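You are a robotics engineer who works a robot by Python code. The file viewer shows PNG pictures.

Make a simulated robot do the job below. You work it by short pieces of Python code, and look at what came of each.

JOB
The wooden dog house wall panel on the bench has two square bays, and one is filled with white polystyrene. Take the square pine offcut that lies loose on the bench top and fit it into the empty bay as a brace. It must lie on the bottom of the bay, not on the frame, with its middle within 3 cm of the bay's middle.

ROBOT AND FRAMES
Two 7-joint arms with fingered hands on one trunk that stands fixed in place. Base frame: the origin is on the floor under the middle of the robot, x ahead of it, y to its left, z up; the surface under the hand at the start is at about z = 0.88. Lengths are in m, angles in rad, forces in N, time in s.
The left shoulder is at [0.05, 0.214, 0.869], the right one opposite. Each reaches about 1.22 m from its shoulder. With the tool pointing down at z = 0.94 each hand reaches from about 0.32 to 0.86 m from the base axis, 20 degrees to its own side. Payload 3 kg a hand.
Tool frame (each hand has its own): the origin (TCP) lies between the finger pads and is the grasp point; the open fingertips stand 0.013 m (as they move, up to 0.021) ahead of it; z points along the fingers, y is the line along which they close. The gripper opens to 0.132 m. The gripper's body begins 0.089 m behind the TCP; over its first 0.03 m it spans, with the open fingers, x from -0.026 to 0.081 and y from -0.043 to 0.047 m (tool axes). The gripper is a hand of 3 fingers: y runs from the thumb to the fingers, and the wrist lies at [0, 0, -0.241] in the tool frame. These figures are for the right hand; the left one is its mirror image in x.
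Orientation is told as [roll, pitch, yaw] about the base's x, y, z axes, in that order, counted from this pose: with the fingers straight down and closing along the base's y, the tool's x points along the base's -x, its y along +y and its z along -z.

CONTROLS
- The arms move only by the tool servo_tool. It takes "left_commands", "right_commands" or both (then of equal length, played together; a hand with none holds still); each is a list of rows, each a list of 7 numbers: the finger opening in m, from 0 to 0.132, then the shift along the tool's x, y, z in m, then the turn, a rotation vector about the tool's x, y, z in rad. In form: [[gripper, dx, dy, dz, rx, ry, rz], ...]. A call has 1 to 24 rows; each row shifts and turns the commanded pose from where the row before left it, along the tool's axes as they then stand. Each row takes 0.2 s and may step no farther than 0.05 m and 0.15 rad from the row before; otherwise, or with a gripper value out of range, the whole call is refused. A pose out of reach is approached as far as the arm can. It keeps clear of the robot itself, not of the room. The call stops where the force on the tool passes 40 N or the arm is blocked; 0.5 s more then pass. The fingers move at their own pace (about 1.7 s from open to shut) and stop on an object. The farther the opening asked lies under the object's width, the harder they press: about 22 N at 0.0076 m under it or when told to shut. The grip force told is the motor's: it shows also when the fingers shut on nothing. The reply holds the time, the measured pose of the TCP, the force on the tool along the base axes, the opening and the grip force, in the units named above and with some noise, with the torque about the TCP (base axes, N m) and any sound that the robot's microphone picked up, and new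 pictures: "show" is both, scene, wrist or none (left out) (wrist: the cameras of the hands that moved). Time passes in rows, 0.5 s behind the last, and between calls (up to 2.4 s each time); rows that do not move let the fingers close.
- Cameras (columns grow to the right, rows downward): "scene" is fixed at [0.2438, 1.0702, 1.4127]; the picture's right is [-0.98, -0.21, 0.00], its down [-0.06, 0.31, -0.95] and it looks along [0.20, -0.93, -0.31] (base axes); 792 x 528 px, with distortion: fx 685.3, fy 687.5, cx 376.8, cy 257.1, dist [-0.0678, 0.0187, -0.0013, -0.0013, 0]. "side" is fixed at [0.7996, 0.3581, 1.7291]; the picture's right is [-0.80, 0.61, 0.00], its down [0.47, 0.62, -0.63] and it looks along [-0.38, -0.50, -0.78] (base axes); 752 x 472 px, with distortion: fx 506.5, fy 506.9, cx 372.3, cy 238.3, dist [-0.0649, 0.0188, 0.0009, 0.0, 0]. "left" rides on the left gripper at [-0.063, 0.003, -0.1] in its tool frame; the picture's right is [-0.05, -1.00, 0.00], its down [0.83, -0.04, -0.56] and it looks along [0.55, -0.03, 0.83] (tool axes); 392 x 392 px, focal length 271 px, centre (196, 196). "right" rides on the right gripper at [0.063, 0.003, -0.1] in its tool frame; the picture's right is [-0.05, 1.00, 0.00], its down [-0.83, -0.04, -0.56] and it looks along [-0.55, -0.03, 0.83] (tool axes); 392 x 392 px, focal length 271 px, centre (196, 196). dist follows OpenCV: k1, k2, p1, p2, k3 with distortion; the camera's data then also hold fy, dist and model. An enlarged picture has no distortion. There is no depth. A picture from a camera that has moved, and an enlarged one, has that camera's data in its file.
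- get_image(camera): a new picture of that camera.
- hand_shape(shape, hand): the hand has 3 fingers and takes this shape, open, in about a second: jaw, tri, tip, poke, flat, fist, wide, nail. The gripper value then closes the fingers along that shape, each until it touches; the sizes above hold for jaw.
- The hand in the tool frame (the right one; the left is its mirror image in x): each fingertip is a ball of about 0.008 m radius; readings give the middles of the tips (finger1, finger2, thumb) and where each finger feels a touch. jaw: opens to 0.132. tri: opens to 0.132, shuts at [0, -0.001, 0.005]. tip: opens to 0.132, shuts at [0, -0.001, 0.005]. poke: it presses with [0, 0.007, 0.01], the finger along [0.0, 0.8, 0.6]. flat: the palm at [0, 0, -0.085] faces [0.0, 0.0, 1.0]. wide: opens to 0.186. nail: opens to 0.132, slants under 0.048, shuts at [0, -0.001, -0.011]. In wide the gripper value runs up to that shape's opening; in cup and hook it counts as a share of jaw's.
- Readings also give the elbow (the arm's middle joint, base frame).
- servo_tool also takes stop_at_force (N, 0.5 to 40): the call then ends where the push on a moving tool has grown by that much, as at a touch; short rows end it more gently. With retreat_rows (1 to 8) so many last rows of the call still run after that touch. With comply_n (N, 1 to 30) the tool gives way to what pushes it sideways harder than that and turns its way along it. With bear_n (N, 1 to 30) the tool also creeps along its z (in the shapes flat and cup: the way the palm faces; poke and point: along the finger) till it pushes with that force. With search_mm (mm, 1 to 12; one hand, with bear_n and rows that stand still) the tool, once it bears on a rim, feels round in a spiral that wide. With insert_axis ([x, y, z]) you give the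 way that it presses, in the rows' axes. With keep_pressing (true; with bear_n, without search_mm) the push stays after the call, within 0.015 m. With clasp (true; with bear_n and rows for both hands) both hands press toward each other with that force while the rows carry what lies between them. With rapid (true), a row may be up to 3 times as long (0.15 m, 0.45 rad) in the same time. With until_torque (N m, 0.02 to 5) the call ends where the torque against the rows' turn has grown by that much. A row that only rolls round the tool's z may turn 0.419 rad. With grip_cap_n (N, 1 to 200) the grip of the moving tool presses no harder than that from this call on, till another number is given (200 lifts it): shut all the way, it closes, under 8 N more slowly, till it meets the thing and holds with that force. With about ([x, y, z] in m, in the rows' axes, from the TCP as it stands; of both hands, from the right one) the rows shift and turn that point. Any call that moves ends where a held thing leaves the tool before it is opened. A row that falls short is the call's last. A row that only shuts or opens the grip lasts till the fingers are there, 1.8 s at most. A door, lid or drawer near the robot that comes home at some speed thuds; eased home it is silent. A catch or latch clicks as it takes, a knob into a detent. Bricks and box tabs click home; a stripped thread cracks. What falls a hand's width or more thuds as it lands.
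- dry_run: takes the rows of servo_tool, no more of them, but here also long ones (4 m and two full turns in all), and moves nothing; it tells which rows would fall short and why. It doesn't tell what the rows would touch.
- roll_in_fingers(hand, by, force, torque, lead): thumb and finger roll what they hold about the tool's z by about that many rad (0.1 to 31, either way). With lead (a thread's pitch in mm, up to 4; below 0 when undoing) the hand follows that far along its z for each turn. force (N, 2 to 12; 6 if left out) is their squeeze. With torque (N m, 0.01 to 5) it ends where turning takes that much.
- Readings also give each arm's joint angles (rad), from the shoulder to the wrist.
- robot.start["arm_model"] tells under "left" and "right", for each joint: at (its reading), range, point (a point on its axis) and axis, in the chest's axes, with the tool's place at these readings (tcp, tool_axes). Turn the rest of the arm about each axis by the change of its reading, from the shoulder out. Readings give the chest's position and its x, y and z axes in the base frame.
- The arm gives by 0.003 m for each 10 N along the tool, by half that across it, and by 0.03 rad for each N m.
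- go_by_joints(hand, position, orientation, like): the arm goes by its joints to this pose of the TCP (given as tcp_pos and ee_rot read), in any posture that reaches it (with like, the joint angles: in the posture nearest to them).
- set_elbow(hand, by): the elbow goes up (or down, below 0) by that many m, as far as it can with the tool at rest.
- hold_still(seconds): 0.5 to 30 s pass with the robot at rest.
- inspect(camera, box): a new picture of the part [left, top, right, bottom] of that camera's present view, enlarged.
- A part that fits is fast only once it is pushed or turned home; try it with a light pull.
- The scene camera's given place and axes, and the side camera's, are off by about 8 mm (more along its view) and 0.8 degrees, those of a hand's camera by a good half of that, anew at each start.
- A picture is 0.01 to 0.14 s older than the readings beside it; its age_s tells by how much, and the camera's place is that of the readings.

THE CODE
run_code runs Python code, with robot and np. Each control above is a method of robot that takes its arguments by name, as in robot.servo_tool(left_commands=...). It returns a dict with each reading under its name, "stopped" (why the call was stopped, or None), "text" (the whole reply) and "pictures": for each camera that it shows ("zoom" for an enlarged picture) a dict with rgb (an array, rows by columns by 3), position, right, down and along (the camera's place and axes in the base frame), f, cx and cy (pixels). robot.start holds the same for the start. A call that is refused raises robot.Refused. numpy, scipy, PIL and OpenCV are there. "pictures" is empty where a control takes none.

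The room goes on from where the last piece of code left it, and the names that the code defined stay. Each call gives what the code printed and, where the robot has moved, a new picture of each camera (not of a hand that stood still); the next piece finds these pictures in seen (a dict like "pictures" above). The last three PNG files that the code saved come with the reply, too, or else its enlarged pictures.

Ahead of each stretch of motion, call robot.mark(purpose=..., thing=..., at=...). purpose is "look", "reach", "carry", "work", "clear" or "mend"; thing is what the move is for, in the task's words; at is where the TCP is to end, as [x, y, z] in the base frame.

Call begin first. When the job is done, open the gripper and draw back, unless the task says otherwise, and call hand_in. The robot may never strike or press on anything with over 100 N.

Request:
begin()

```text
The code runs in /workdir/runs/start0.
time_s: 0.0
left_tcp_pos: [0.5223, 0.1094, 1.1708]
left_ee_rot: [0.0, -0.001, -0.222]
left_wrist_force: [0.1, -0.9, -1.3]
left_ft_torque: [0.01, 0.03, -0.03]
left_grip_width: 0.1317
left_grip_force: 0.2
left_shape: jaw
left_fingertips: [[-0.0117, 0.0743, 0.0049], [0.0127, 0.074, 0.0052], [-0.0002, -0.0752, 0.0032]]
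left_joint angles: [-0.014, 0.077, -0.119, 0.279, 0.237, 0.593, 1.47]
left_elbow: [0.2689, 0.1424, 1.4716]
right_tcp_pos: [0.4548, -0.2793, 1.1806]
right_ee_rot: [-0.002, -0.001, -0.222]
right_wrist_force: [0.1, -0.1, 0.1]
right_ft_torque: [0.0, 0.02, 0.01]
right_grip_width: 0.1317
right_grip_force: 0.1
right_shape: jaw
right_fingertips: [[0.0124, 0.0739, 0.0045], [-0.0123, 0.0743, 0.0044], [-0.0005, -0.075, 0.0037]]
right_joint angles: [0.183, 0.016, -0.016, 0.344, 0.03, 0.574, -1.525]
right_elbow: [0.2092, -0.2373, 1.4965]
chest position: [-0.0008, -0.0005, 0.9535]
chest axes: [[1.0, 0.0, 0.0], [0.0, 1.0, 0.0], [0.0, 0.0, 1.0]]
at 0 s; pictures: scene, right, left, side
```

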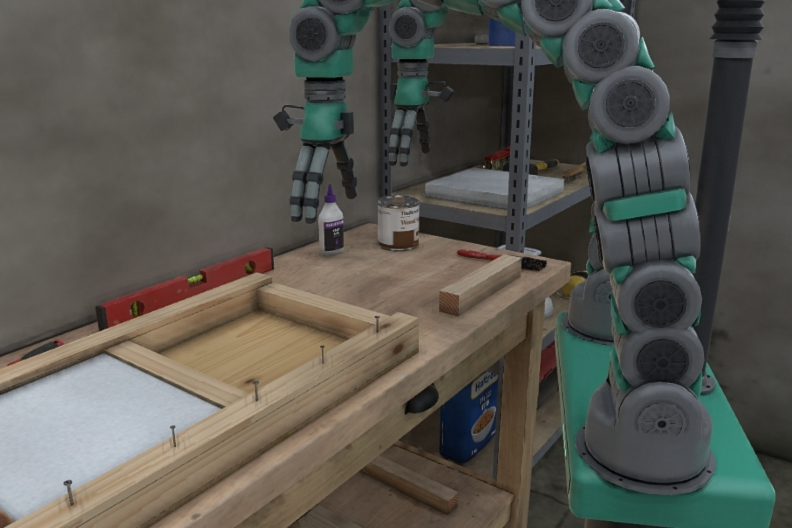

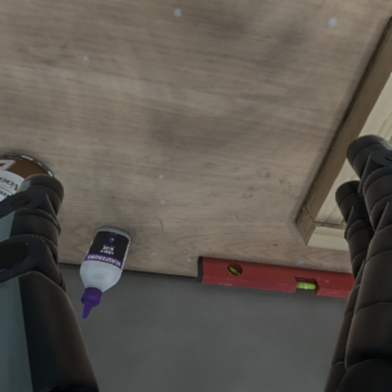

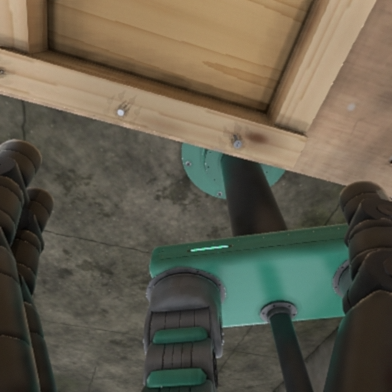

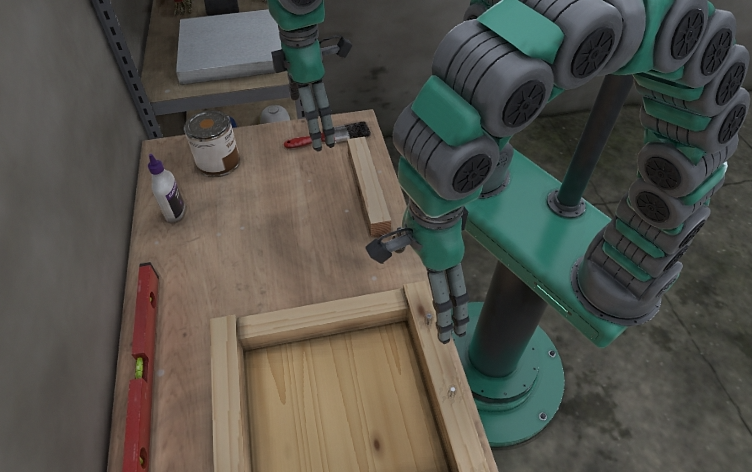

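```python
import numpy as np, cv2
from PIL import Image
print(robot.start.keys())
for k,v in robot.start['pictures'].items():
    print(k,{a:(b if a!='rgb' else b.shape) for a,b in v.items()})
print(robot.start['arm_model'])
z1=robot.inspect(camera='side',box=[310,105,430,255])
z2=robot.inspect(camera='scene',box=[420,230,560,330])
for z in (z1,z2):
    print({a:(b if a!='rgb' else b.shape) for a,b in z['pictures']['zoom'].items()})
```

```text
dict_keys(['stopped', 'text', 'time_s', 'left_tcp_pos', 'left_ee_rot', 'left_wrist_force', 'left_ft_torque', 'left_grip_width', 'left_grip_force', 'left_shape', 'left_fingertips', 'left_joint angles', 'left_elbow', 'right_tcp_pos', 'right_ee_rot', 'right_wrist_force', 'right_ft_torque', 'right_grip_width', 'right_grip_force', 'right_shape', 'right_fingertips', 'right_joint angles', 'right_elbow', 'chest position', 'chest axes', 'pictures', 'arm_model'])
scene {'position': array([0.2438, 1.0702, 1.4127]), 'right': array([-0.9782, -0.2074,  0.    ]), 'down': array([-0.0648,  0.3056, -0.95  ]), 'along': array([ 0.1971, -0.9293, -0.3124]), 'f': 685.3, 'cx': 376.8, 'cy': 257.1, 'fy': 687.5, 'dist': array([-0.0678,  0.0187, -0.0013, -0.0013,  0.    ]), 'model': 'radial', 'age_s': 0.12, 'rgb': (528, 792, 3)}
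right {'position': array([ 0.3949, -0.2615,  1.2802]), 'right': array([0.2718, 0.9623, 0.    ]), 'down': array([ 0.8006, -0.2262,  0.5548]), 'along': array([ 0.5339, -0.1508, -0.832 ]), 'f': 271.3, 'cx': 196.0, 'cy': 196.0, 'age_s': 0.109, 'rgb': (392, 392, 3)}
left {'position': array([0.5826, 0.0985, 1.2705]), 'right': array([-0.1678, -0.9858,  0.0015]), 'down': array([-0.8202,  0.1404,  0.5546]), 'along': array([-0.5469,  0.0919, -0.8321]), 'f': 271.3, 'cx': 196.0, 'cy': 196.0, 'age_s': 0.127, 'rgb': (392, 392, 3)}
side {'position': array([0.7996, 0.3581, 1.7291]), 'right': array([-0.7957,  0.6057,  0.    ]), 'down': array([ 0.4702,  0.6176, -0.6304]), 'along': array([-0.3819, -0.5016, -0.7762]), 'f': 506.5, 'cx': 372.3, 'cy': 238.3, 'fy': 506.9, 'dist': array([-0.0649,  0.0188,  0.0009,  0.    ,  0.    ]), 'model': 'radial', 'age_s': 0.116, 'rgb': (472, 752, 3)}
{'left': {'at': [-0.01431, 0.07627, -0.11938, 0.27978, 0.23789, 0.59376, 1.46904], 'range': [[-2.46091, 2.46091], [-0.41888, 0.64577], [-0.62832, 0.62832], [-0.29671, 0.64577], [-2.86234, 2.86234], [-0.68068, 0.68068], [-3.00197, 3.00197]], 'point': [[0.05, 0.2137, -0.085], [0.0673, 0.2135, 0.1504], [0.1014, 0.204, 0.2975], [0.2731, 0.1392, 0.52], [0.3466, 0.1303, 0.5359], [0.522, 0.1091, 0.4584], [0.522, 0.1091, 0.3984]], 'axis': [[0.0, 0.0, 1.0], [0.0431, 2.9997, 0.0], [-1.9476, 0.028, 0.454], [0.2706, 3.883, 0.9213], [-0.9709, 0.1172, -0.209], [0.3597, 2.9784, -0.0002], [-0.0001, 0.0001, 1.0]], 'slides': [False, False, False, False, False, False, False], 'tcp': [0.522, 0.1091, 0.2171], 'tool_axes': [[-0.9755, 0.2201, -0.0001], [0.2201, 0.9755, -0.0001], [0.0001, -0.0001, -1.0]]}, 'right': {'at': [0.18309, 0.01553, -0.01501, 0.34331, 0.03002, 0.57386, -1.52594], 'range': [[-2.46091, 2.46091], [-0.41888, 0.64577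], [-0.62832, 0.62832], [-0.29671, 0.64577], [-2.86234, 2.86234], [-0.68068, 0.68068], [-3.00197, 3.00197]], 'point': [[0.05, -0.2138, -0.085], [0.0535, -0.2144, 0.1515], [0.0606, -0.2145, 0.3028], [0.2091, -0.2346, 0.5407], [0.2828, -0.2478, 0.5521], [0.455, -0.2786, 0.4672], [0.455, -0.2786, 0.4072]], 'axis': [[0.0, 0.0, -1.0], [0.5459, 2.9499, 0.0], [1.9645, -0.3636, -0.0927], [0.7221, 3.9325, -0.1199], [0.9732, -0.1741, 0.1504], [0.5285, 2.9531, -0.0008], [-0.0001, -0.0003, -1.0]], 'slides': [False, False, False, False, False, False, False], 'tcp': [0.4549, -0.2787, 0.2259], 'tool_axes': [[-0.9755, 0.2201, 0.0001], [0.2201, 0.9755, -0.0003], [-0.0001, -0.0003, -1.0]]}}
{'position': array([0.7996, 0.3581, 1.7291]), 'right': array([-0.7957,  0.6057,  0.    ]), 'down': array([ 0.4702,  0.6176, -0.6304]), 'along': array([-0.3819, -0.5016, -0.7762]), 'f': 1585.2, 'cx': 383.2, 'cy': 419.2, 'age_s': 0.116, 'rgb': (472, 752, 3)}
{'position': array([0.2438, 1.0702, 1.4127]), 'right': array([-0.9782, -0.2074,  0.    ]), 'down': array([-0.0648,  0.3056, -0.95  ]), 'along': array([ 0.1971, -0.9293, -0.3124]), 'f': 3578.2, 'cx': -198.4, 'cy': 141.5, 'age_s': 0.12, 'rgb': (524, 792, 3)}
at 0 s; pictures: 002_zoom.png, 003_zoom.png
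```

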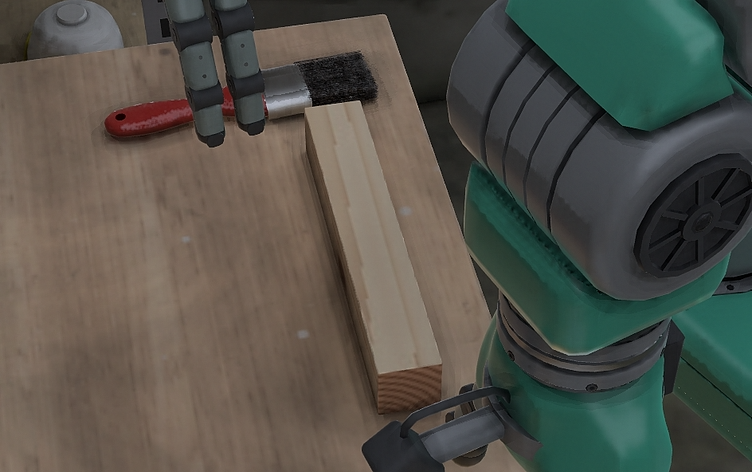

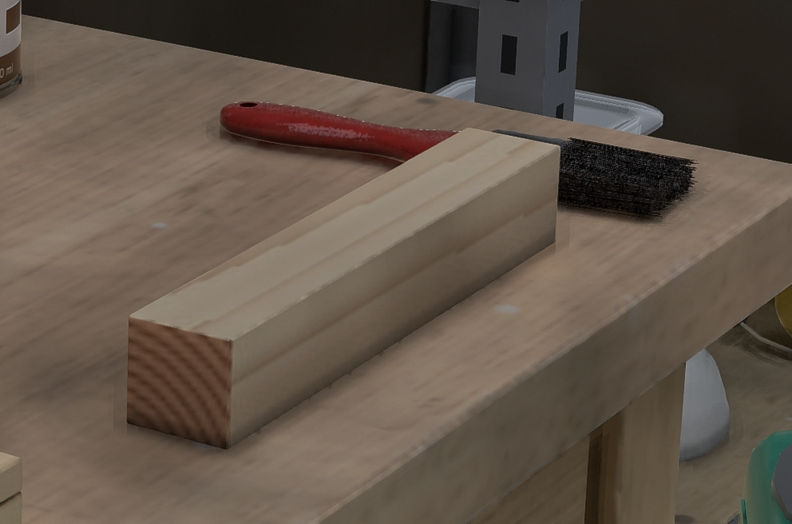

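```python
z3=robot.inspect(camera='side',box=[195,265,505,472])
z4=robot.inspect(camera='scene',box=[90,255,440,435])
for z in (z3,z4):
    print({a:(b if a!='rgb' else b.shape) for a,b in z['pictures']['zoom'].items()})
```

```text
{'position': array([0.7996, 0.3581, 1.7291]), 'right': array([-0.7957,  0.6057,  0.    ]), 'down': array([ 0.4702,  0.6176, -0.6304]), 'along': array([-0.3819, -0.5016, -0.7762]), 'f': 1130.3, 'cx': 427.1, 'cy': -59.6, 'age_s': 0.116, 'rgb': (472, 752, 3)}
{'position': array([0.2438, 1.0702, 1.4127]), 'right': array([-0.9782, -0.2074,  0.    ]), 'down': array([-0.0648,  0.3056, -0.95  ]), 'along': array([ 0.1971, -0.9293, -0.3124]), 'f': 1530.2, 'cx': 649.7, 'cy': 62.8, 'age_s': 0.12, 'rgb': (524, 792, 3)}
at 0 s; pictures: 004_zoom.png, 005_zoom.png
```

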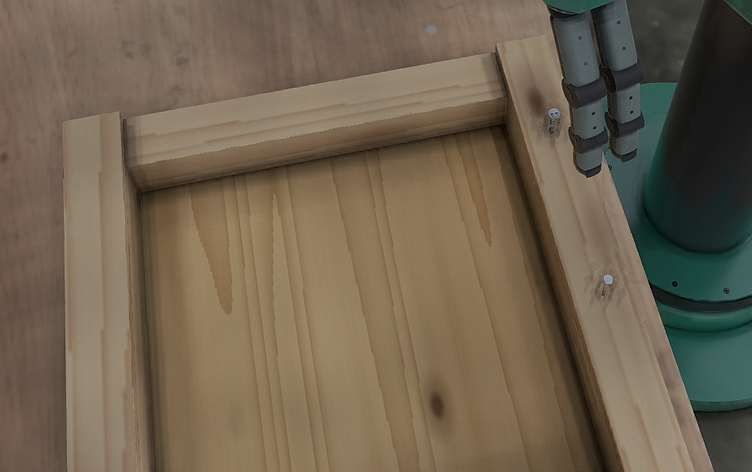

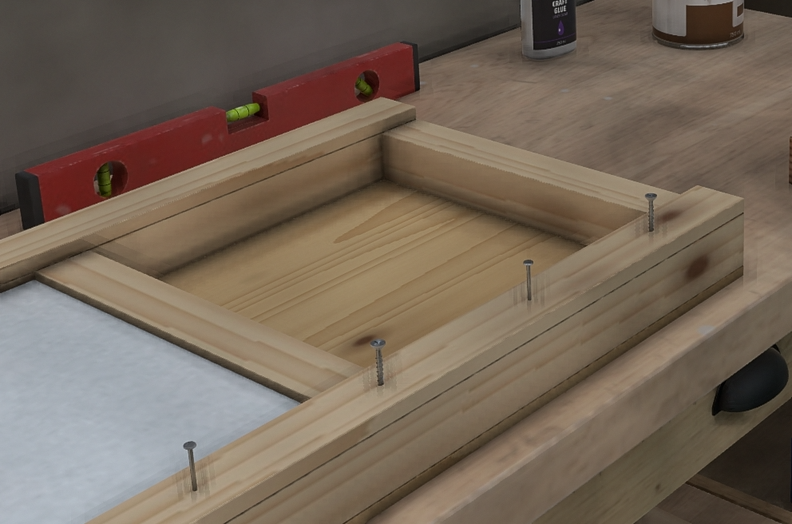

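```python
Z1,Z2,Z3,Z4=[z['pictures']['zoom'] for z in (z1,z2,z3,z4)]
def ray(P,u,v):
    if 'dist' in P:
        K=np.array([[P['f'],0,P['cx']],[0,P.get('fy',P['f']),P['cy']],[0,0,1]])
        x,y=cv2.undistortPoints(np.array([[[u,v]]],float),K,np.array(P['dist']))[0,0]
    else:
        x=(u-P['cx'])/P['f']; y=(v-P['cy'])/P['f']
    d=np.array(P['along'])+x*np.array(P['right'])+y*np.array(P['down'])
    return np.array(P['position']),d/np.linalg.norm(d)
def tri(*obs):
    A=np.zeros((3,3));b=np.zeros(3);rs=[ray(*o) for o in obs]
    for o,d in rs:
        M=np.eye(3)-np.outer(d,d);A+=M;b+=M@o
    p=np.linalg.solve(A,b)
    return p,[np.linalg.norm(np.cross(p-o,d)) for o,d in rs]
def onz(P,u,v,z):
    o,d=ray(P,u,v);return o+d*(z-o[2])/d[2]
def proj(P,p):
    q=np.array(p)-P['position'];x=q@P['right']/(q@P['along']);y=q@P['down']/(q@P['along'])
    if 'dist' in P:
        k1,k2,p1,p2,k3=P['dist'];r2=x*x+y*y;k=1+k1*r2+k2*r2*r2
        x,y=x*k+2*p1*x*y+p2*(r2+2*x*x),y*k+p1*(r2+2*y*y)+2*p2*x*y
    return np.array([P['cx']+P['f']*x,P['cy']+P.get('fy',P['f'])*y])
np.set_printoptions(precision=4,suppress=True)
pairs={'nTL':((377.5,374),(129,316.5)),'nTR':((441,364),(232,339.5)),'nBL':((379,413),(127,423)),'fTL':((304.5,108),(467,127)),'fTR':((359.5,100.5),(559,147))}
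oc={}
for k,(a,b) in pairs.items():
    oc[k],e=tri((Z1,*a),(Z2,*b));print(k,oc[k],np.round(e,4))
print('len',np.linalg.norm(oc['nTL']-oc['fTL']),np.linalg.norm(oc['nTR']-oc['fTR']),'w',np.linalg.norm(oc['nTL']-oc['nTR']),np.linalg.norm(oc['fTL']-oc['fTR']),'h',np.linalg.norm(oc['nTL']-oc['nBL']))
pairs={'xin_wall':((127,166),(383,134)),'floor_wall':((139,192),(383,178)),'railW_o':((63,122),(384,96)),'railW_i':((120,112),(415,108)),'railR_i':((496,43),(697,185)),'railR_o':((547,35),(743,198)),'screw1':((553,113),(651,197)),'nail':((608,279),(528,262)),'knot':((437,404),(366,341))}
bc={}
for k,(a,b) in pairs.items():
    bc[k],e=tri((Z3,*a),(Z4,*b));print(k,bc[k],np.round(e,4))
for nm in ('left','right'):
    im=Image.fromarray(robot.start['pictures'][nm]['rgb']).resize((1176,1176),Image.LANCZOS);im.save(nm+'0.png')
```

```text
nTL [ 0.3849 -0.1931  0.9272] [0.0003 0.0003]
nTR [ 0.345  -0.1747  0.9276] [0.0005 0.0005]
nBL [ 0.3839 -0.1934  0.8841] [0.001 0.001]
fTL [ 0.268  -0.4401  0.9317] [0.0002 0.0002]
fTR [ 0.2285 -0.4222  0.931 ] [0.0002 0.0002]
len 0.2733095571465881 0.27353188460084776 w 0.04396888692094525 0.0434089760221854 h 0.04311480200683791
xin_wall [ 0.7337 -0.1164  0.9325] [0.0023 0.0023]
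floor_wall [ 0.7341 -0.1134  0.8922] [0.003 0.003]
railW_o [ 0.7558 -0.1744  0.9458] [0.0011 0.0011]
railW_i [ 0.7171 -0.1548  0.9448] [0.0028 0.0028]
railR_i [ 0.437  -0.0245  0.9471] [0.0012 0.0012]
railR_o [ 0.3979 -0.005   0.9475] [0.0008 0.0008]
screw1 [0.4551 0.0642 0.9725] [0.0013 0.0013]
nail [0.5121 0.1866 0.9723] [0.0015 0.0015]
knot [0.6412 0.161  0.8856] [0.0016 0.0016]
at 0 s; pictures: left0.png, right0.png
```

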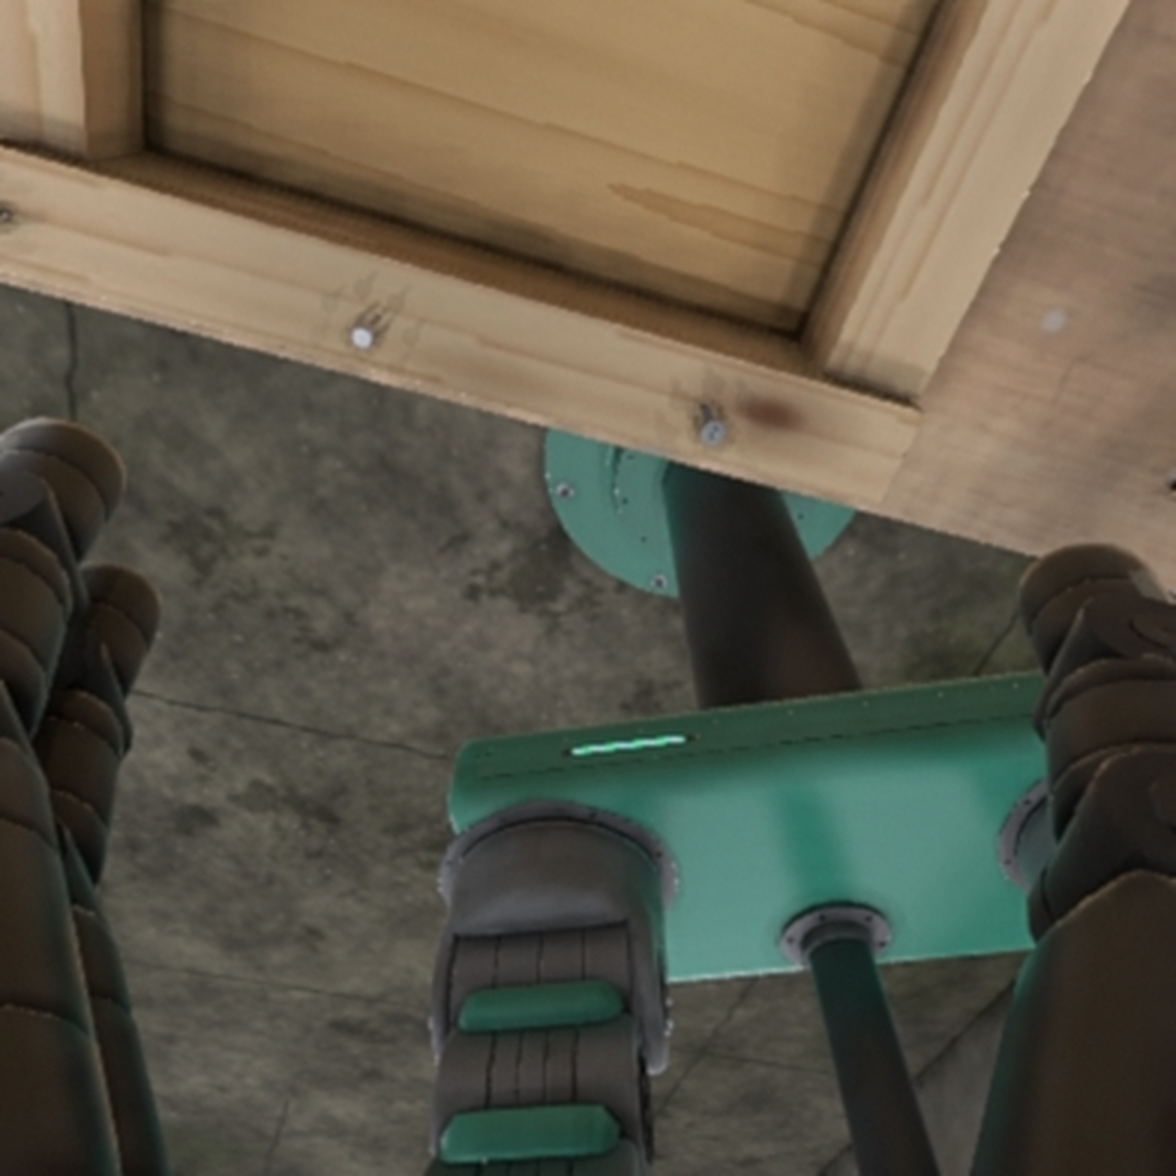

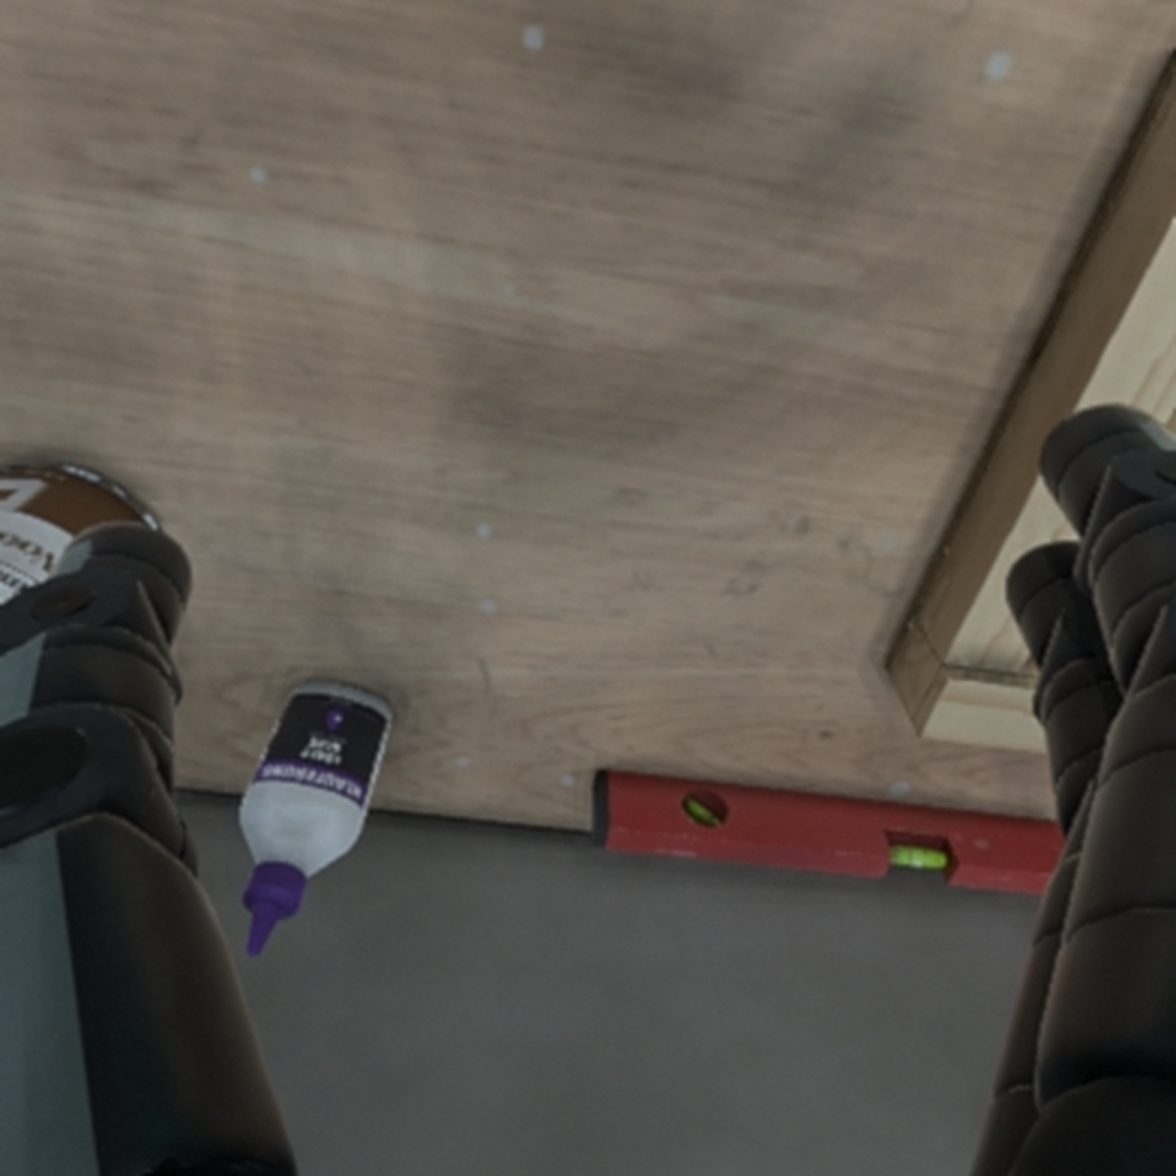

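```python
z5=robot.inspect(camera='left',box=[0,0,392,180])
z6=robot.inspect(camera='scene',box=[90,320,270,430])
z7=robot.inspect(camera='right',box=[250,150,392,292])
Z5,Z6,Z7=[z['pictures']['zoom'] for z in (z5,z6,z7)]
for Z in (Z5,Z6,Z7): print(Z['rgb'].shape,Z['f'],Z['cx'],Z['cy'])
L0=robot.start['pictures']['left'];R0=robot.start['pictures']['right']
def u3(u,v): return ((u+.5)/3-.5,(v+.5)/3-.5)
print(tri((Z3,553,113),(Z4,651,197),(L0,*u3(712,432))))
print(tri((Z3,608,279),(Z4,528,262),(L0,*u3(362,337))))
print(tri((Z3,496,43),(Z4,697,185),(L0,*u3(920,409))))
print(tri((Z3,547,35),(Z4,743,198),(L0,*u3(884,501))))
print(tri((Z3,505,124),(L0,*u3(800,337))))
for p in [(800,337),(146,148)]: print(onz(L0,*u3(*p),0.888))
for p in [(826,372),(84,160)]: print(onz(L0,*u3(*p),0.934))
for p in [(91,251),(37,275),(365,368),(310,398)]: print(onz(Z4,*p,0.934))
```

```text
(392, 392, 3) 271.3 196.0 196.0
(524, 792, 3) 2949.8 1252.2 -250.6
(392, 392, 3) 748.9 -149.1 127.0
(array([0.4545, 0.0689, 0.9756]), [np.float64(0.004234084275432698), np.float64(0.001750429634002296), np.float64(0.0036559845696351205)])
(array([0.5116, 0.1904, 0.9755]), [np.float64(0.003803775734462807), np.float64(0.0020565883941584084), np.float64(0.003098176699810503)])
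(array([ 0.4369, -0.0198,  0.9492]), [np.float64(0.004120151460114469), np.float64(0.0008141424854344569), np.float64(0.0036167366846400067)])
(array([ 0.3973, -0.0033,  0.9489]), [np.float64(0.0015523409378897974), np.float64(0.001490704614056647), np.float64(0.0018918348342709282)])
(array([0.4638, 0.0244, 0.913 ]), [np.float64(0.0010709373284794265), np.float64(0.0010709373284793942)])
[0.4543 0.0195 0.888 ]
[0.5788 0.2849 0.888 ]
[0.4531 0.0186 0.934 ]
[0.5795 0.2867 0.934 ]
[0.853  0.1602 0.934 ]
[0.8687 0.2038 0.934 ]
[0.5931 0.2788 0.934 ]
[0.6117 0.3194 0.934 ]
at 0 s; pictures: 006_zoom.png, 007_zoom.png, 008_zoom.png
```

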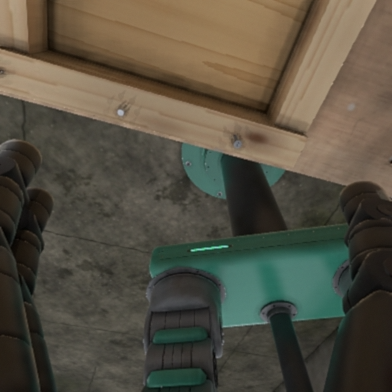

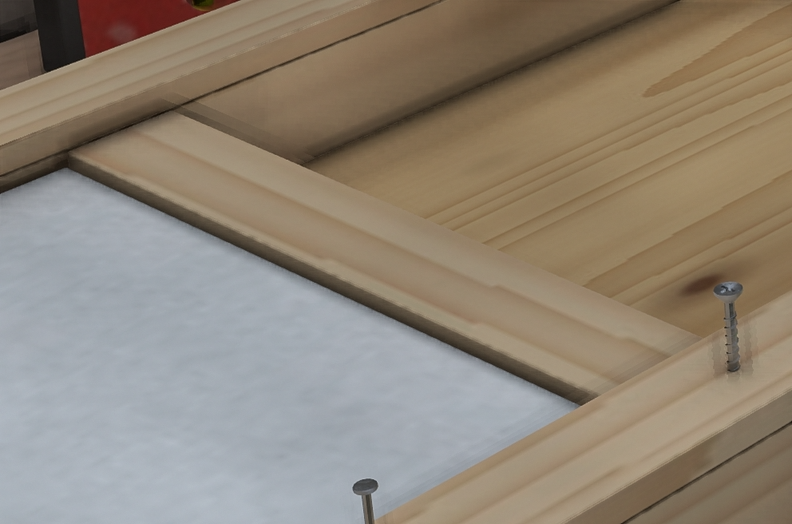

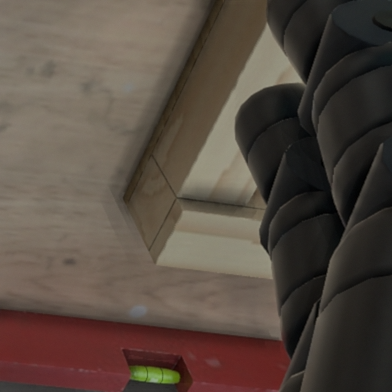

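```python
from scipy.spatial.transform import Rotation as Rot, Slerp
R0m=np.diag([-1.,1.,-1.])
def Rtool(rpy): return Rot.from_euler('xyz',rpy).as_matrix()@R0m
def tips(r,h):
    R=Rtool(r[h+'_ee_rot']);return [np.array(r[h+'_tcp_pos'])+R@np.array(t) for t in r[h+'_fingertips']]
st=robot.start
def overlay(P,pts,name,rad=None):
    im=np.ascontiguousarray(P['rgb'].copy())
    for p in pts:
        u,v=proj(P,p)
        r=int(round((rad or 0.001)*P['f']/((p-P['position'])@P['along'])))
        cv2.circle(im,(int(round(u)),int(round(v))),max(r,2),(255,255,0),1)
    Image.fromarray(im).save(name)
za=robot.inspect(camera='scene',box=[270,120,450,240])['pictures']['zoom']
zb=robot.inspect(camera='side',box=[400,290,510,360])['pictures']['zoom']
zc=robot.inspect(camera='side',box=[270,95,380,165])['pictures']['zoom']
T=tips(st,'left')+tips(st,'right')
for nm,Z in (('a',za),('b',zb),('c',zc)):
    overlay(Z,T,f'ov_{nm}.png',0.008); print(nm,[np.round(proj(Z,t),1) for t in T])
def rows_between(p0,Ra,p1,Rb,g):
    return [g,*(Ra.T@(np.array(p1)-np.array(p0))),*Rot.from_matrix(Ra.T@Rb).as_rotvec()]
p0=np.array(st['right_tcp_pos']);Ra=Rtool(st['right_ee_rot'])
for yaw in (-2.012,1.129):
    Rg=Rtool([0,0,yaw])
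    W=[(p0,Ra),([0.307,-0.307,1.02],Rg),([0.307,-0.307,0.912],Rg),([0.307,-0.307,1.04],Rg),([0.655,0.087,1.04],Rg),([0.655,0.087,0.918],Rg)]
    rows=[rows_between(*W[i],*W[i+1],0.09) for i in range(len(W)-1)]
    try: print(yaw,robot.dry_run(right_commands=rows)['text'])
    except Exception as e: print(e)
```

```text
a [array([113.6, 419.4]), array([179.9, 428.4]), array([354.2, 323. ]), array([593.3, 187.5]), array([540.8, 183.1]), array([687.1, 131.8])]
b [array([310.7, 345.9]), array([423.8, 296.2]), array([   4.8, -263.6]), array([-458.1, -981.1]), array([-550.5, -953.3]), array([ -702.6, -1296.7])]
c [array([1180.2, 1646. ]), array([1292.8, 1596.4]), array([ 875.3, 1038.7]), array([414.1, 323.7]), array([322.1, 351.4]), array([170.5,   9.2])]
-2.012 right hand would fall short: row 2, 4, 5 (row 2: joint 4 at its end (1 is at the shoulder); short by 0.023 m and 0.0 rad; another posture of the arm reaches the last pose)
right fingertips at the last pose, as now bent (base frame): [[0.727, 0.067, 0.912], [0.717, 0.046, 0.912], [0.587, 0.12, 0.914]]
1.129 right hand would fall short: row 2, 4, 5 (row 2: joint 4, 7 at its end (1 is at the shoulder); short by 0.022 m and 0.0 rad; another posture of the arm reaches the last pose)
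right fingertips at the last pose, as now bent (base frame): [[0.583, 0.109, 0.913], [0.593, 0.131, 0.913], [0.723, 0.056, 0.913]]
at 0 s; pictures: scene, side, ov_a.png, ov_b.png, ov_c.png
```

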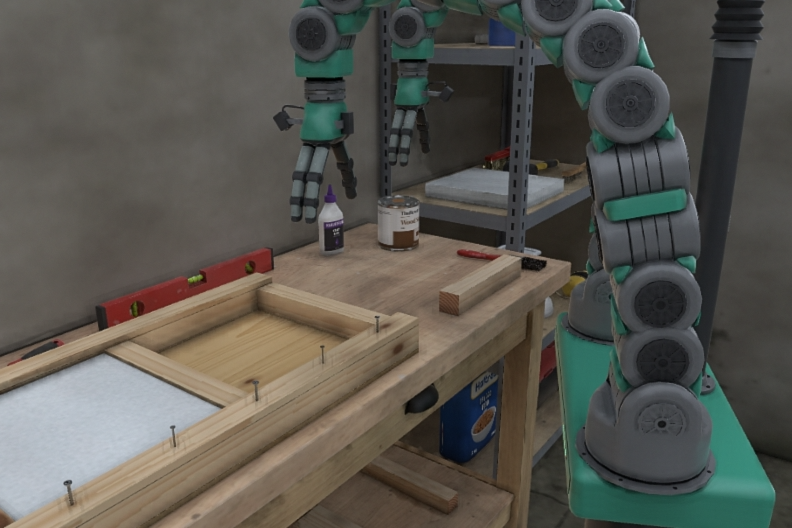

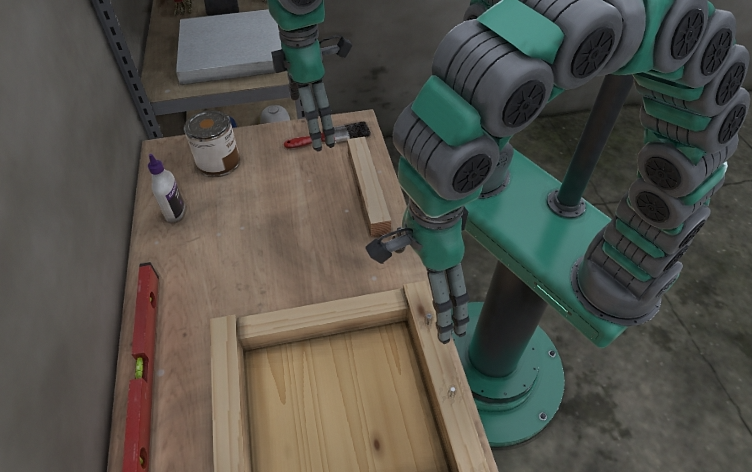

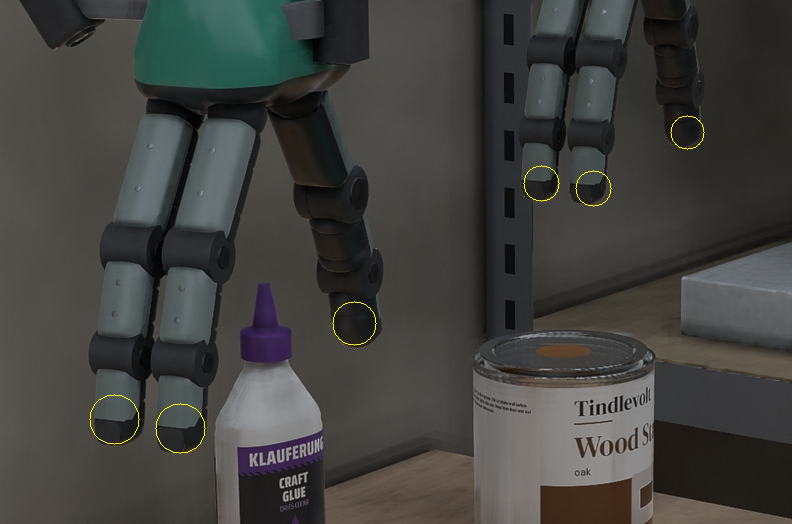

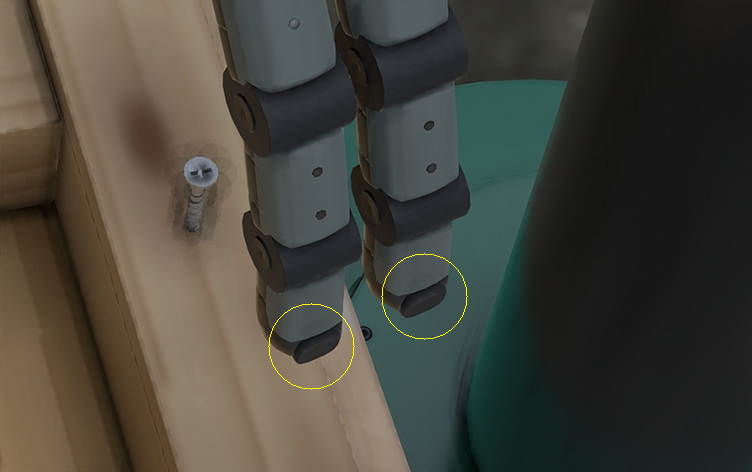

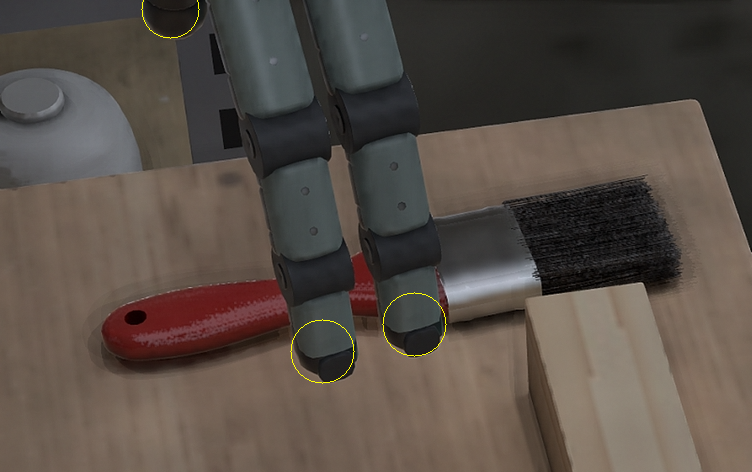

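```python
Rg=Rtool([0,0,-2.012])
def dr(W,g=0.09):
    W=[(p0,Ra)]+W
    rows=[rows_between(*W[i],*W[i+1],g) for i in range(len(W)-1)]
    return robot.dry_run(right_commands=rows)
for p in [(0.307,-0.307,0.912),(0.307,-0.307,0.93),(0.307,-0.307,0.95),(0.307,-0.307,0.97),(0.307,-0.307,0.99),(0.32,-0.31,0.98),(0.33,-0.315,1.0),(0.35,-0.31,1.04),(0.37,-0.30,1.08),(0.655,0.087,1.04),(0.655,0.087,0.918)]:
    r=dr([(p,Rg)]);print(p,r['text'].split('\n')[0])
print(r.keys())
```

```text
(0.307, -0.307, 0.912) right hand would fall short: row 1 (row 1: joint 4 at its end (1 is at the shoulder); short by 0.017 m and 0.087 rad; no clear posture reaches the last pose from here; it does with the tool turned by [0.105, 0.244, 0.0] rad about the base axes)
(0.307, -0.307, 0.93) right hand would fall short: row 1 (row 1: joint 4 at its end (1 is at the shoulder); short by 0.005 m and 0.035 rad; no clear posture reaches the last pose from here; it does with the tool turned by [0.105, 0.244, 0.0] rad about the base axes)
(0.307, -0.307, 0.95) every row is in reach
(0.307, -0.307, 0.97) every row is in reach
(0.307, -0.307, 0.99) every row is in reach
(0.32, -0.31, 0.98) every row is in reach
(0.33, -0.315, 1.0) every row is in reach
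(0.35, -0.31, 1.04) every row is in reach
(0.37, -0.3, 1.08) every row is in reach
(0.655, 0.087, 1.04) right hand would fall short: row 1 (row 1: the arm would meet the other arm; short by 0.039 m and 0.157 rad; no clear posture reaches the last pose from here; it does with the tool turned by [0.244, 0.087, 0.0] rad about the base axes)
(0.655, 0.087, 0.918) every row is in reach
dict_keys(['stopped', 'text', 'every row is in reach', 'right fingertips at the last pose, as now bent (base frame)', 'pictures'])
at 0 s; pictures: scene, side
```

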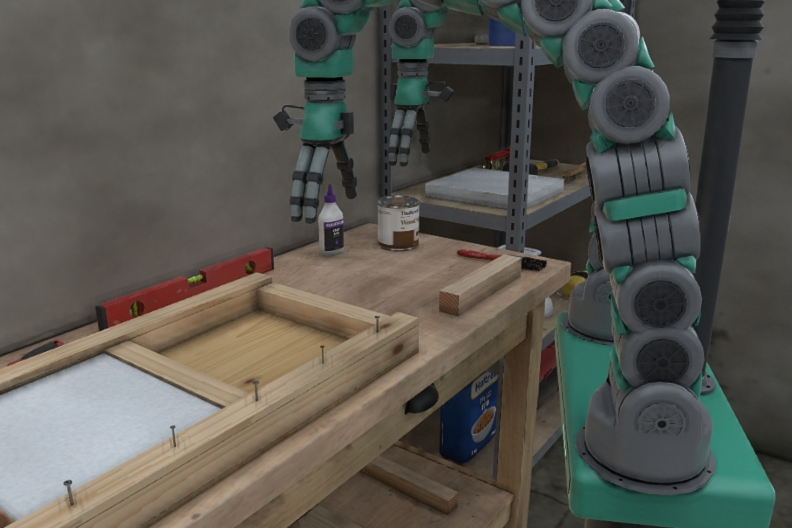

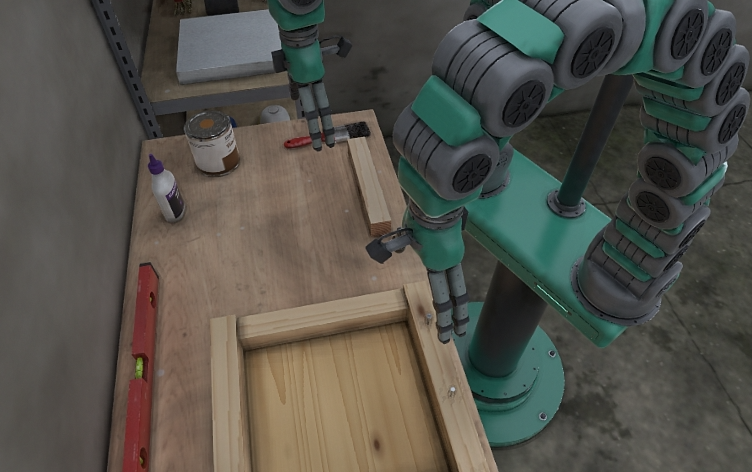

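```python
cen=np.mean([oc[k] for k in ('nTL','nTR','fTL','fTR')],0);print(cen)
ax=(oc['nTL']+oc['nTR']-oc['fTL']-oc['fTR']);ang=np.arctan2(ax[1],ax[0]);print(ang,ang-np.pi)
Rg=Rtool([0,0,ang-np.pi]);print(Rg)
def lean(R,ax_,ay_): return R@Rot.from_rotvec([0,ay_,0]).as_matrix()@Rot.from_rotvec([ax_,0,0]).as_matrix()
for z in (0.914,0.92):
  for ay_ in (0,-0.2,-0.35,0.2,0.35):
    for ax_ in (0,0.05,0.1,0.15):
        R=lean(Rg,ax_,ay_)
        r=dr([((0.33,-0.31,1.0),R),((cen[0],cen[1],z),R)])
        t=r['text'].split('\n')[0]
        print(z,ay_,ax_,np.round(R[:,2],2),t[:140])
```

```text
[ 0.3066 -0.3075  0.9294]
1.129999822073747 -2.011592831516046
[[ 0.4267  0.9044  0.    ]
 [ 0.9044 -0.4267  0.    ]
 [ 0.      0.     -1.    ]]
0.914 0 0 [ 0.  0. -1.] right hand would fall short: row 2 (row 2: joint 4 at its end (1 is at the shoulder); short by 0.016 m and 0.0 rad; no clear posture reaches
0.914 0 0.05 [-0.05  0.02 -1.  ] every row is in reach
0.914 0 0.1 [-0.09  0.04 -1.  ] every row is in reach
0.914 0 0.15 [-0.14  0.06 -0.99] every row is in reach
0.914 -0.2 0 [-0.08 -0.18 -0.98] right hand would fall short: row 2 (row 2: joint 4 at its end (1 is at the shoulder); short by 0.01 m and 0.0 rad; no clear posture reaches 
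0.914 -0.2 0.05 [-0.13 -0.16 -0.98] every row is in reach
0.914 -0.2 0.1 [-0.17 -0.14 -0.98] every row is in reach
0.914 -0.2 0.15 [-0.22 -0.11 -0.97] every row is in reach
0.914 -0.35 0 [-0.15 -0.31 -0.94] every row is in reach
0.914 -0.35 0.05 [-0.19 -0.29 -0.94] every row is in reach
0.914 -0.35 0.1 [-0.24 -0.27 -0.93] every row is in reach
0.914 -0.35 0.15 [-0.28 -0.24 -0.93] every row is in reach
0.914 0.2 0 [ 0.08  0.18 -0.98] right hand would fall short: row 2 (row 2: joint 4 at its end (1 is at the shoulder); short by 0.017 m and 0.0 rad; no clear posture reaches
0.914 0.2 0.05 [ 0.04  0.2  -0.98] every row is in reach
0.914 0.2 0.1 [-0.01  0.22 -0.98] every row is in reach
0.914 0.2 0.15 [-0.05  0.24 -0.97] every row is in reach
0.914 0.35 0 [ 0.15  0.31 -0.94] right hand would fall short: row 2 (row 2: joint 4 at its end (1 is at the shoulder); short by 0.02 m and 0.0 rad; no clear posture reaches 
0.914 0.35 0.05 [ 0.1   0.33 -0.94] every row is in reach
0.914 0.35 0.1 [ 0.06  0.35 -0.93] every row is in reach
0.914 0.35 0.15 [ 0.01  0.37 -0.93] every row is in reach
0.92 0 0 [ 0.  0. -1.] right hand would fall short: row 2 (row 2: joint 4 at its end (1 is at the shoulder); short by 0.01 m and 0.0 rad; no clear posture reaches 
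0.92 0 0.05 [-0.05  0.02 -1.  ] every row is in reach
0.92 0 0.1 [-0.09  0.04 -1.  ] every row is in reach
0.92 0 0.15 [-0.14  0.06 -0.99] every row is in reach
0.92 -0.2 0 [-0.08 -0.18 -0.98] every row is in reach
0.92 -0.2 0.05 [-0.13 -0.16 -0.98] every row is in reach
0.92 -0.2 0.1 [-0.17 -0.14 -0.98] every row is in reach
0.92 -0.2 0.15 [-0.22 -0.11 -0.97] every row is in reach
0.92 -0.35 0 [-0.15 -0.31 -0.94] every row is in reach
0.92 -0.35 0.05 [-0.19 -0.29 -0.94] every row is in reach
0.92 -0.35 0.1 [-0.24 -0.27 -0.93] every row is in reach
0.92 -0.35 0.15 [-0.28 -0.24 -0.93] every row is in reach
0.92 0.2 0 [ 0.08  0.18 -0.98] right hand would fall short: row 2 (row 2: joint 4 at its end (1 is at the shoulder); short by 0.012 m and 0.0 rad; no clear posture reaches
0.92 0.2 0.05 [ 0.04  0.2  -0.98] every row is in reach
0.92 0.2 0.1 [-0.01  0.22 -0.98] every row is in reach
0.92 0.2 0.15 [-0.05  0.24 -0.97] every row is in reach
0.92 0.35 0 [ 0.15  0.31 -0.94] right hand would fall short: row 2 (row 2: joint 4 at its end (1 is at the shoulder); short by 0.012 m and 0.0 rad; no clear posture reaches
0.92 0.35 0.05 [ 0.1   0.33 -0.94] every row is in reach
0.92 0.35 0.1 [ 0.06  0.35 -0.93] every row is in reach
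0.92 0.35 0.15 [ 0.01  0.37 -0.93] every row is in reach
at 0 s; pictures: scene, side
```

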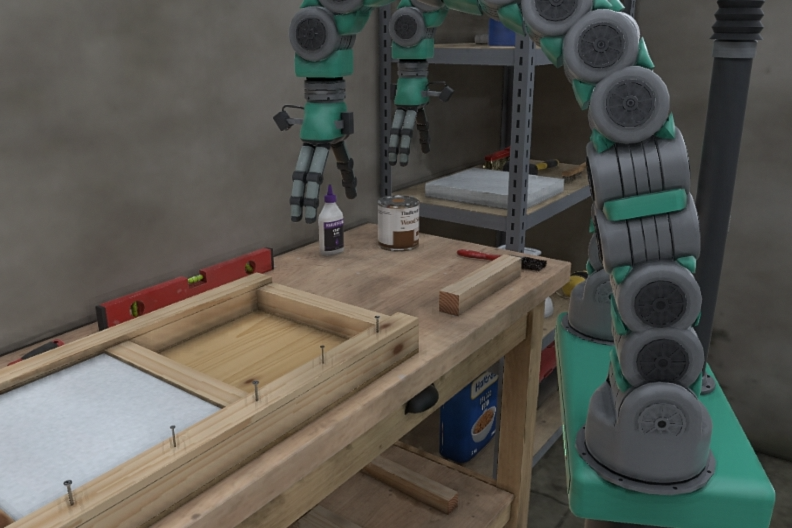

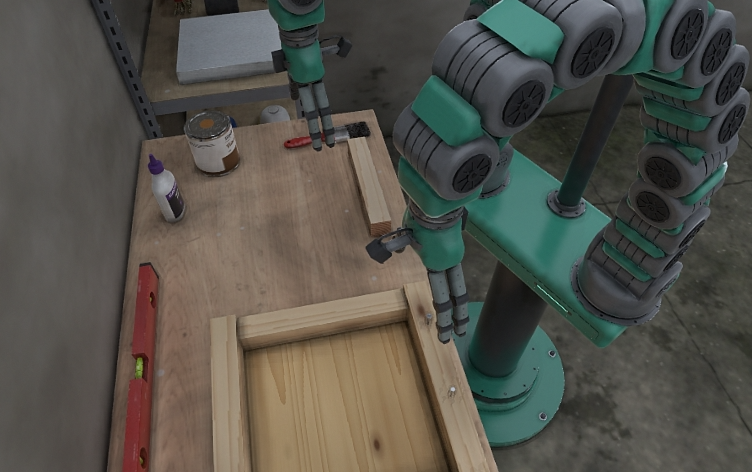

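```python
def bez(P,s):
    P=[np.array(p,float) for p in P]
    while len(P)>1: P=[(1-s)*a+s*b for a,b in zip(P[:-1],P[1:])]
    return P[0]
def ease(n,a=0.25):
    t=(np.arange(n)+.5)/n; v=np.minimum(1,np.minimum(t,1-t)/a); return np.cumsum(v)/v.sum()
def path_rows(ctrl,Ra,Rb,g0,g1,n,a=0.25,rot_span=(0,1)):
    ss=np.linspace(0,1,400);pts=np.array([bez(ctrl,s) for s in ss])
    L=np.r_[0,np.cumsum(np.linalg.norm(np.diff(pts,axis=0),axis=1))];L/=L[-1]
    sl=Slerp([0,1],Rot.from_matrix([Ra,Rb]))
    rows=[];p=np.array(ctrl[0],float);R=Ra;poses=[]
    for e in ease(n,a):
        e=min(e,1.);q=bez(ctrl,np.interp(e,L,ss));f=np.clip((e-rot_span[0])/(rot_span[1]-rot_span[0]),0,1)
        Q=sl(f).as_matrix()
        rows.append([float(x) for x in rows_between(p,R,q,Q,g0+(g1-g0)*e)]);p,R=q,Q;poses.append((q,Q))
    A=np.array(rows);print('max step',np.linalg.norm(A[:,1:4],axis=1).max().round(4),np.linalg.norm(A[:,4:],axis=1).max().round(3))
    return rows,poses
def pose(r,h): return np.array(r[h+'_tcp_pos']),Rtool(r[h+'_ee_rot'])
Rgr=lean(Rg,0.06,0)
grasp=np.array([cen[0],cen[1],0.913])
pre=grasp-Rgr[:,2]*0.075
for dz,dx in ((0,0),(-0.005,-0.004)):
    print(dr([(pre,Rgr),(grasp+[dx,0,dz],Rgr)])['text'].split('\n')[0][:120])
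rr,pr=path_rows([p0,pre-Rgr[:,2]*0.11,pre],Ra,Rgr,0.132,0.09,17,rot_span=(0,1))
pl,Rl=pose(st,'left')
lgoal=np.array([0.46,0.33,1.19])
lr,_=path_rows([pl,[0.52,0.23,1.18],lgoal],Rl,Rtool([0,0,0.2]),0.132,0.132,17)
d=robot.dry_run(left_commands=lr,right_commands=rr);print(d['text'])
if 'every row is in reach' in d['text'] and 'fall short' not in d['text']:
    robot.mark(purpose='reach',thing='square pine offcut',at=[float(x) for x in grasp])
    r=robot.servo_tool(left_commands=lr,right_commands=rr,show='none');print(r['text']);print(pre)
```

```text
every row is in reach
every row is in reach
max step 0.0198 0.14
max step 0.0182 0.033
every row is in reach
left fingertips at the last pose, as now bent (base frame): [[0.457, 0.405, 1.185], [0.433, 0.4, 1.185], [0.475, 0.256, 1.186]]
right fingertips at the last pose, as now bent (base frame): [[0.382, -0.329, 0.977], [0.372, -0.351, 0.977], [0.243, -0.277, 0.988]]
time_s: 3.7
left_tcp_pos: [0.4601, 0.3278, 1.1907]
left_ee_rot: [-0.004, -0.001, 0.201]
left_wrist_force: [-0.7, 0.2, 0.9]
left_ft_torque: [-0.02, -0.04, -0.01]
left_grip_width: 0.1317
left_grip_force: 0.1
left_shape: jaw
left_fingertips: [[-0.0117, 0.0743, 0.0049], [0.0127, 0.074, 0.0052], [-0.0002, -0.0752, 0.0032]]
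left_joint angles: [0.307, 0.031, -0.017, 0.319, 0.04, 0.592, 1.475]
left_elbow: [0.2206, 0.2548, 1.494]
right_tcp_pos: [0.3109, -0.3087, 0.9859]
right_ee_rot: [-0.066, 0.001, -2.009]
right_wrist_force: [-0.6, 1.0, -0.4]
right_ft_torque: [0.01, 0.0, 0.01]
right_grip_width: 0.0876
right_grip_force: 0.0
right_shape: jaw
right_fingertips: [[0.0119, 0.0523, 0.0051], [-0.0114, 0.0532, 0.0055], [0.0002, -0.0534, 0.0035]]
right_joint angles: [0.415, -0.07, -0.283, 0.586, 0.593, 0.398, -0.391]
right_elbow: [0.191, -0.1617, 1.4159]
left joints allow a turn about the tool's z of: [4.887, -1.92]
right joints allow a turn about the tool's z of: [3.665, -3.84]
chest position: [-0.0008, -0.0005, 0.9535]
chest axes: [[1.0, 0.0, 0.0], [0.0, 1.0, 0.0], [0.0, 0.0, 1.0]]
[ 0.3107 -0.3094  0.9879]
at 4 s; pictures: scene, right, left, side
```

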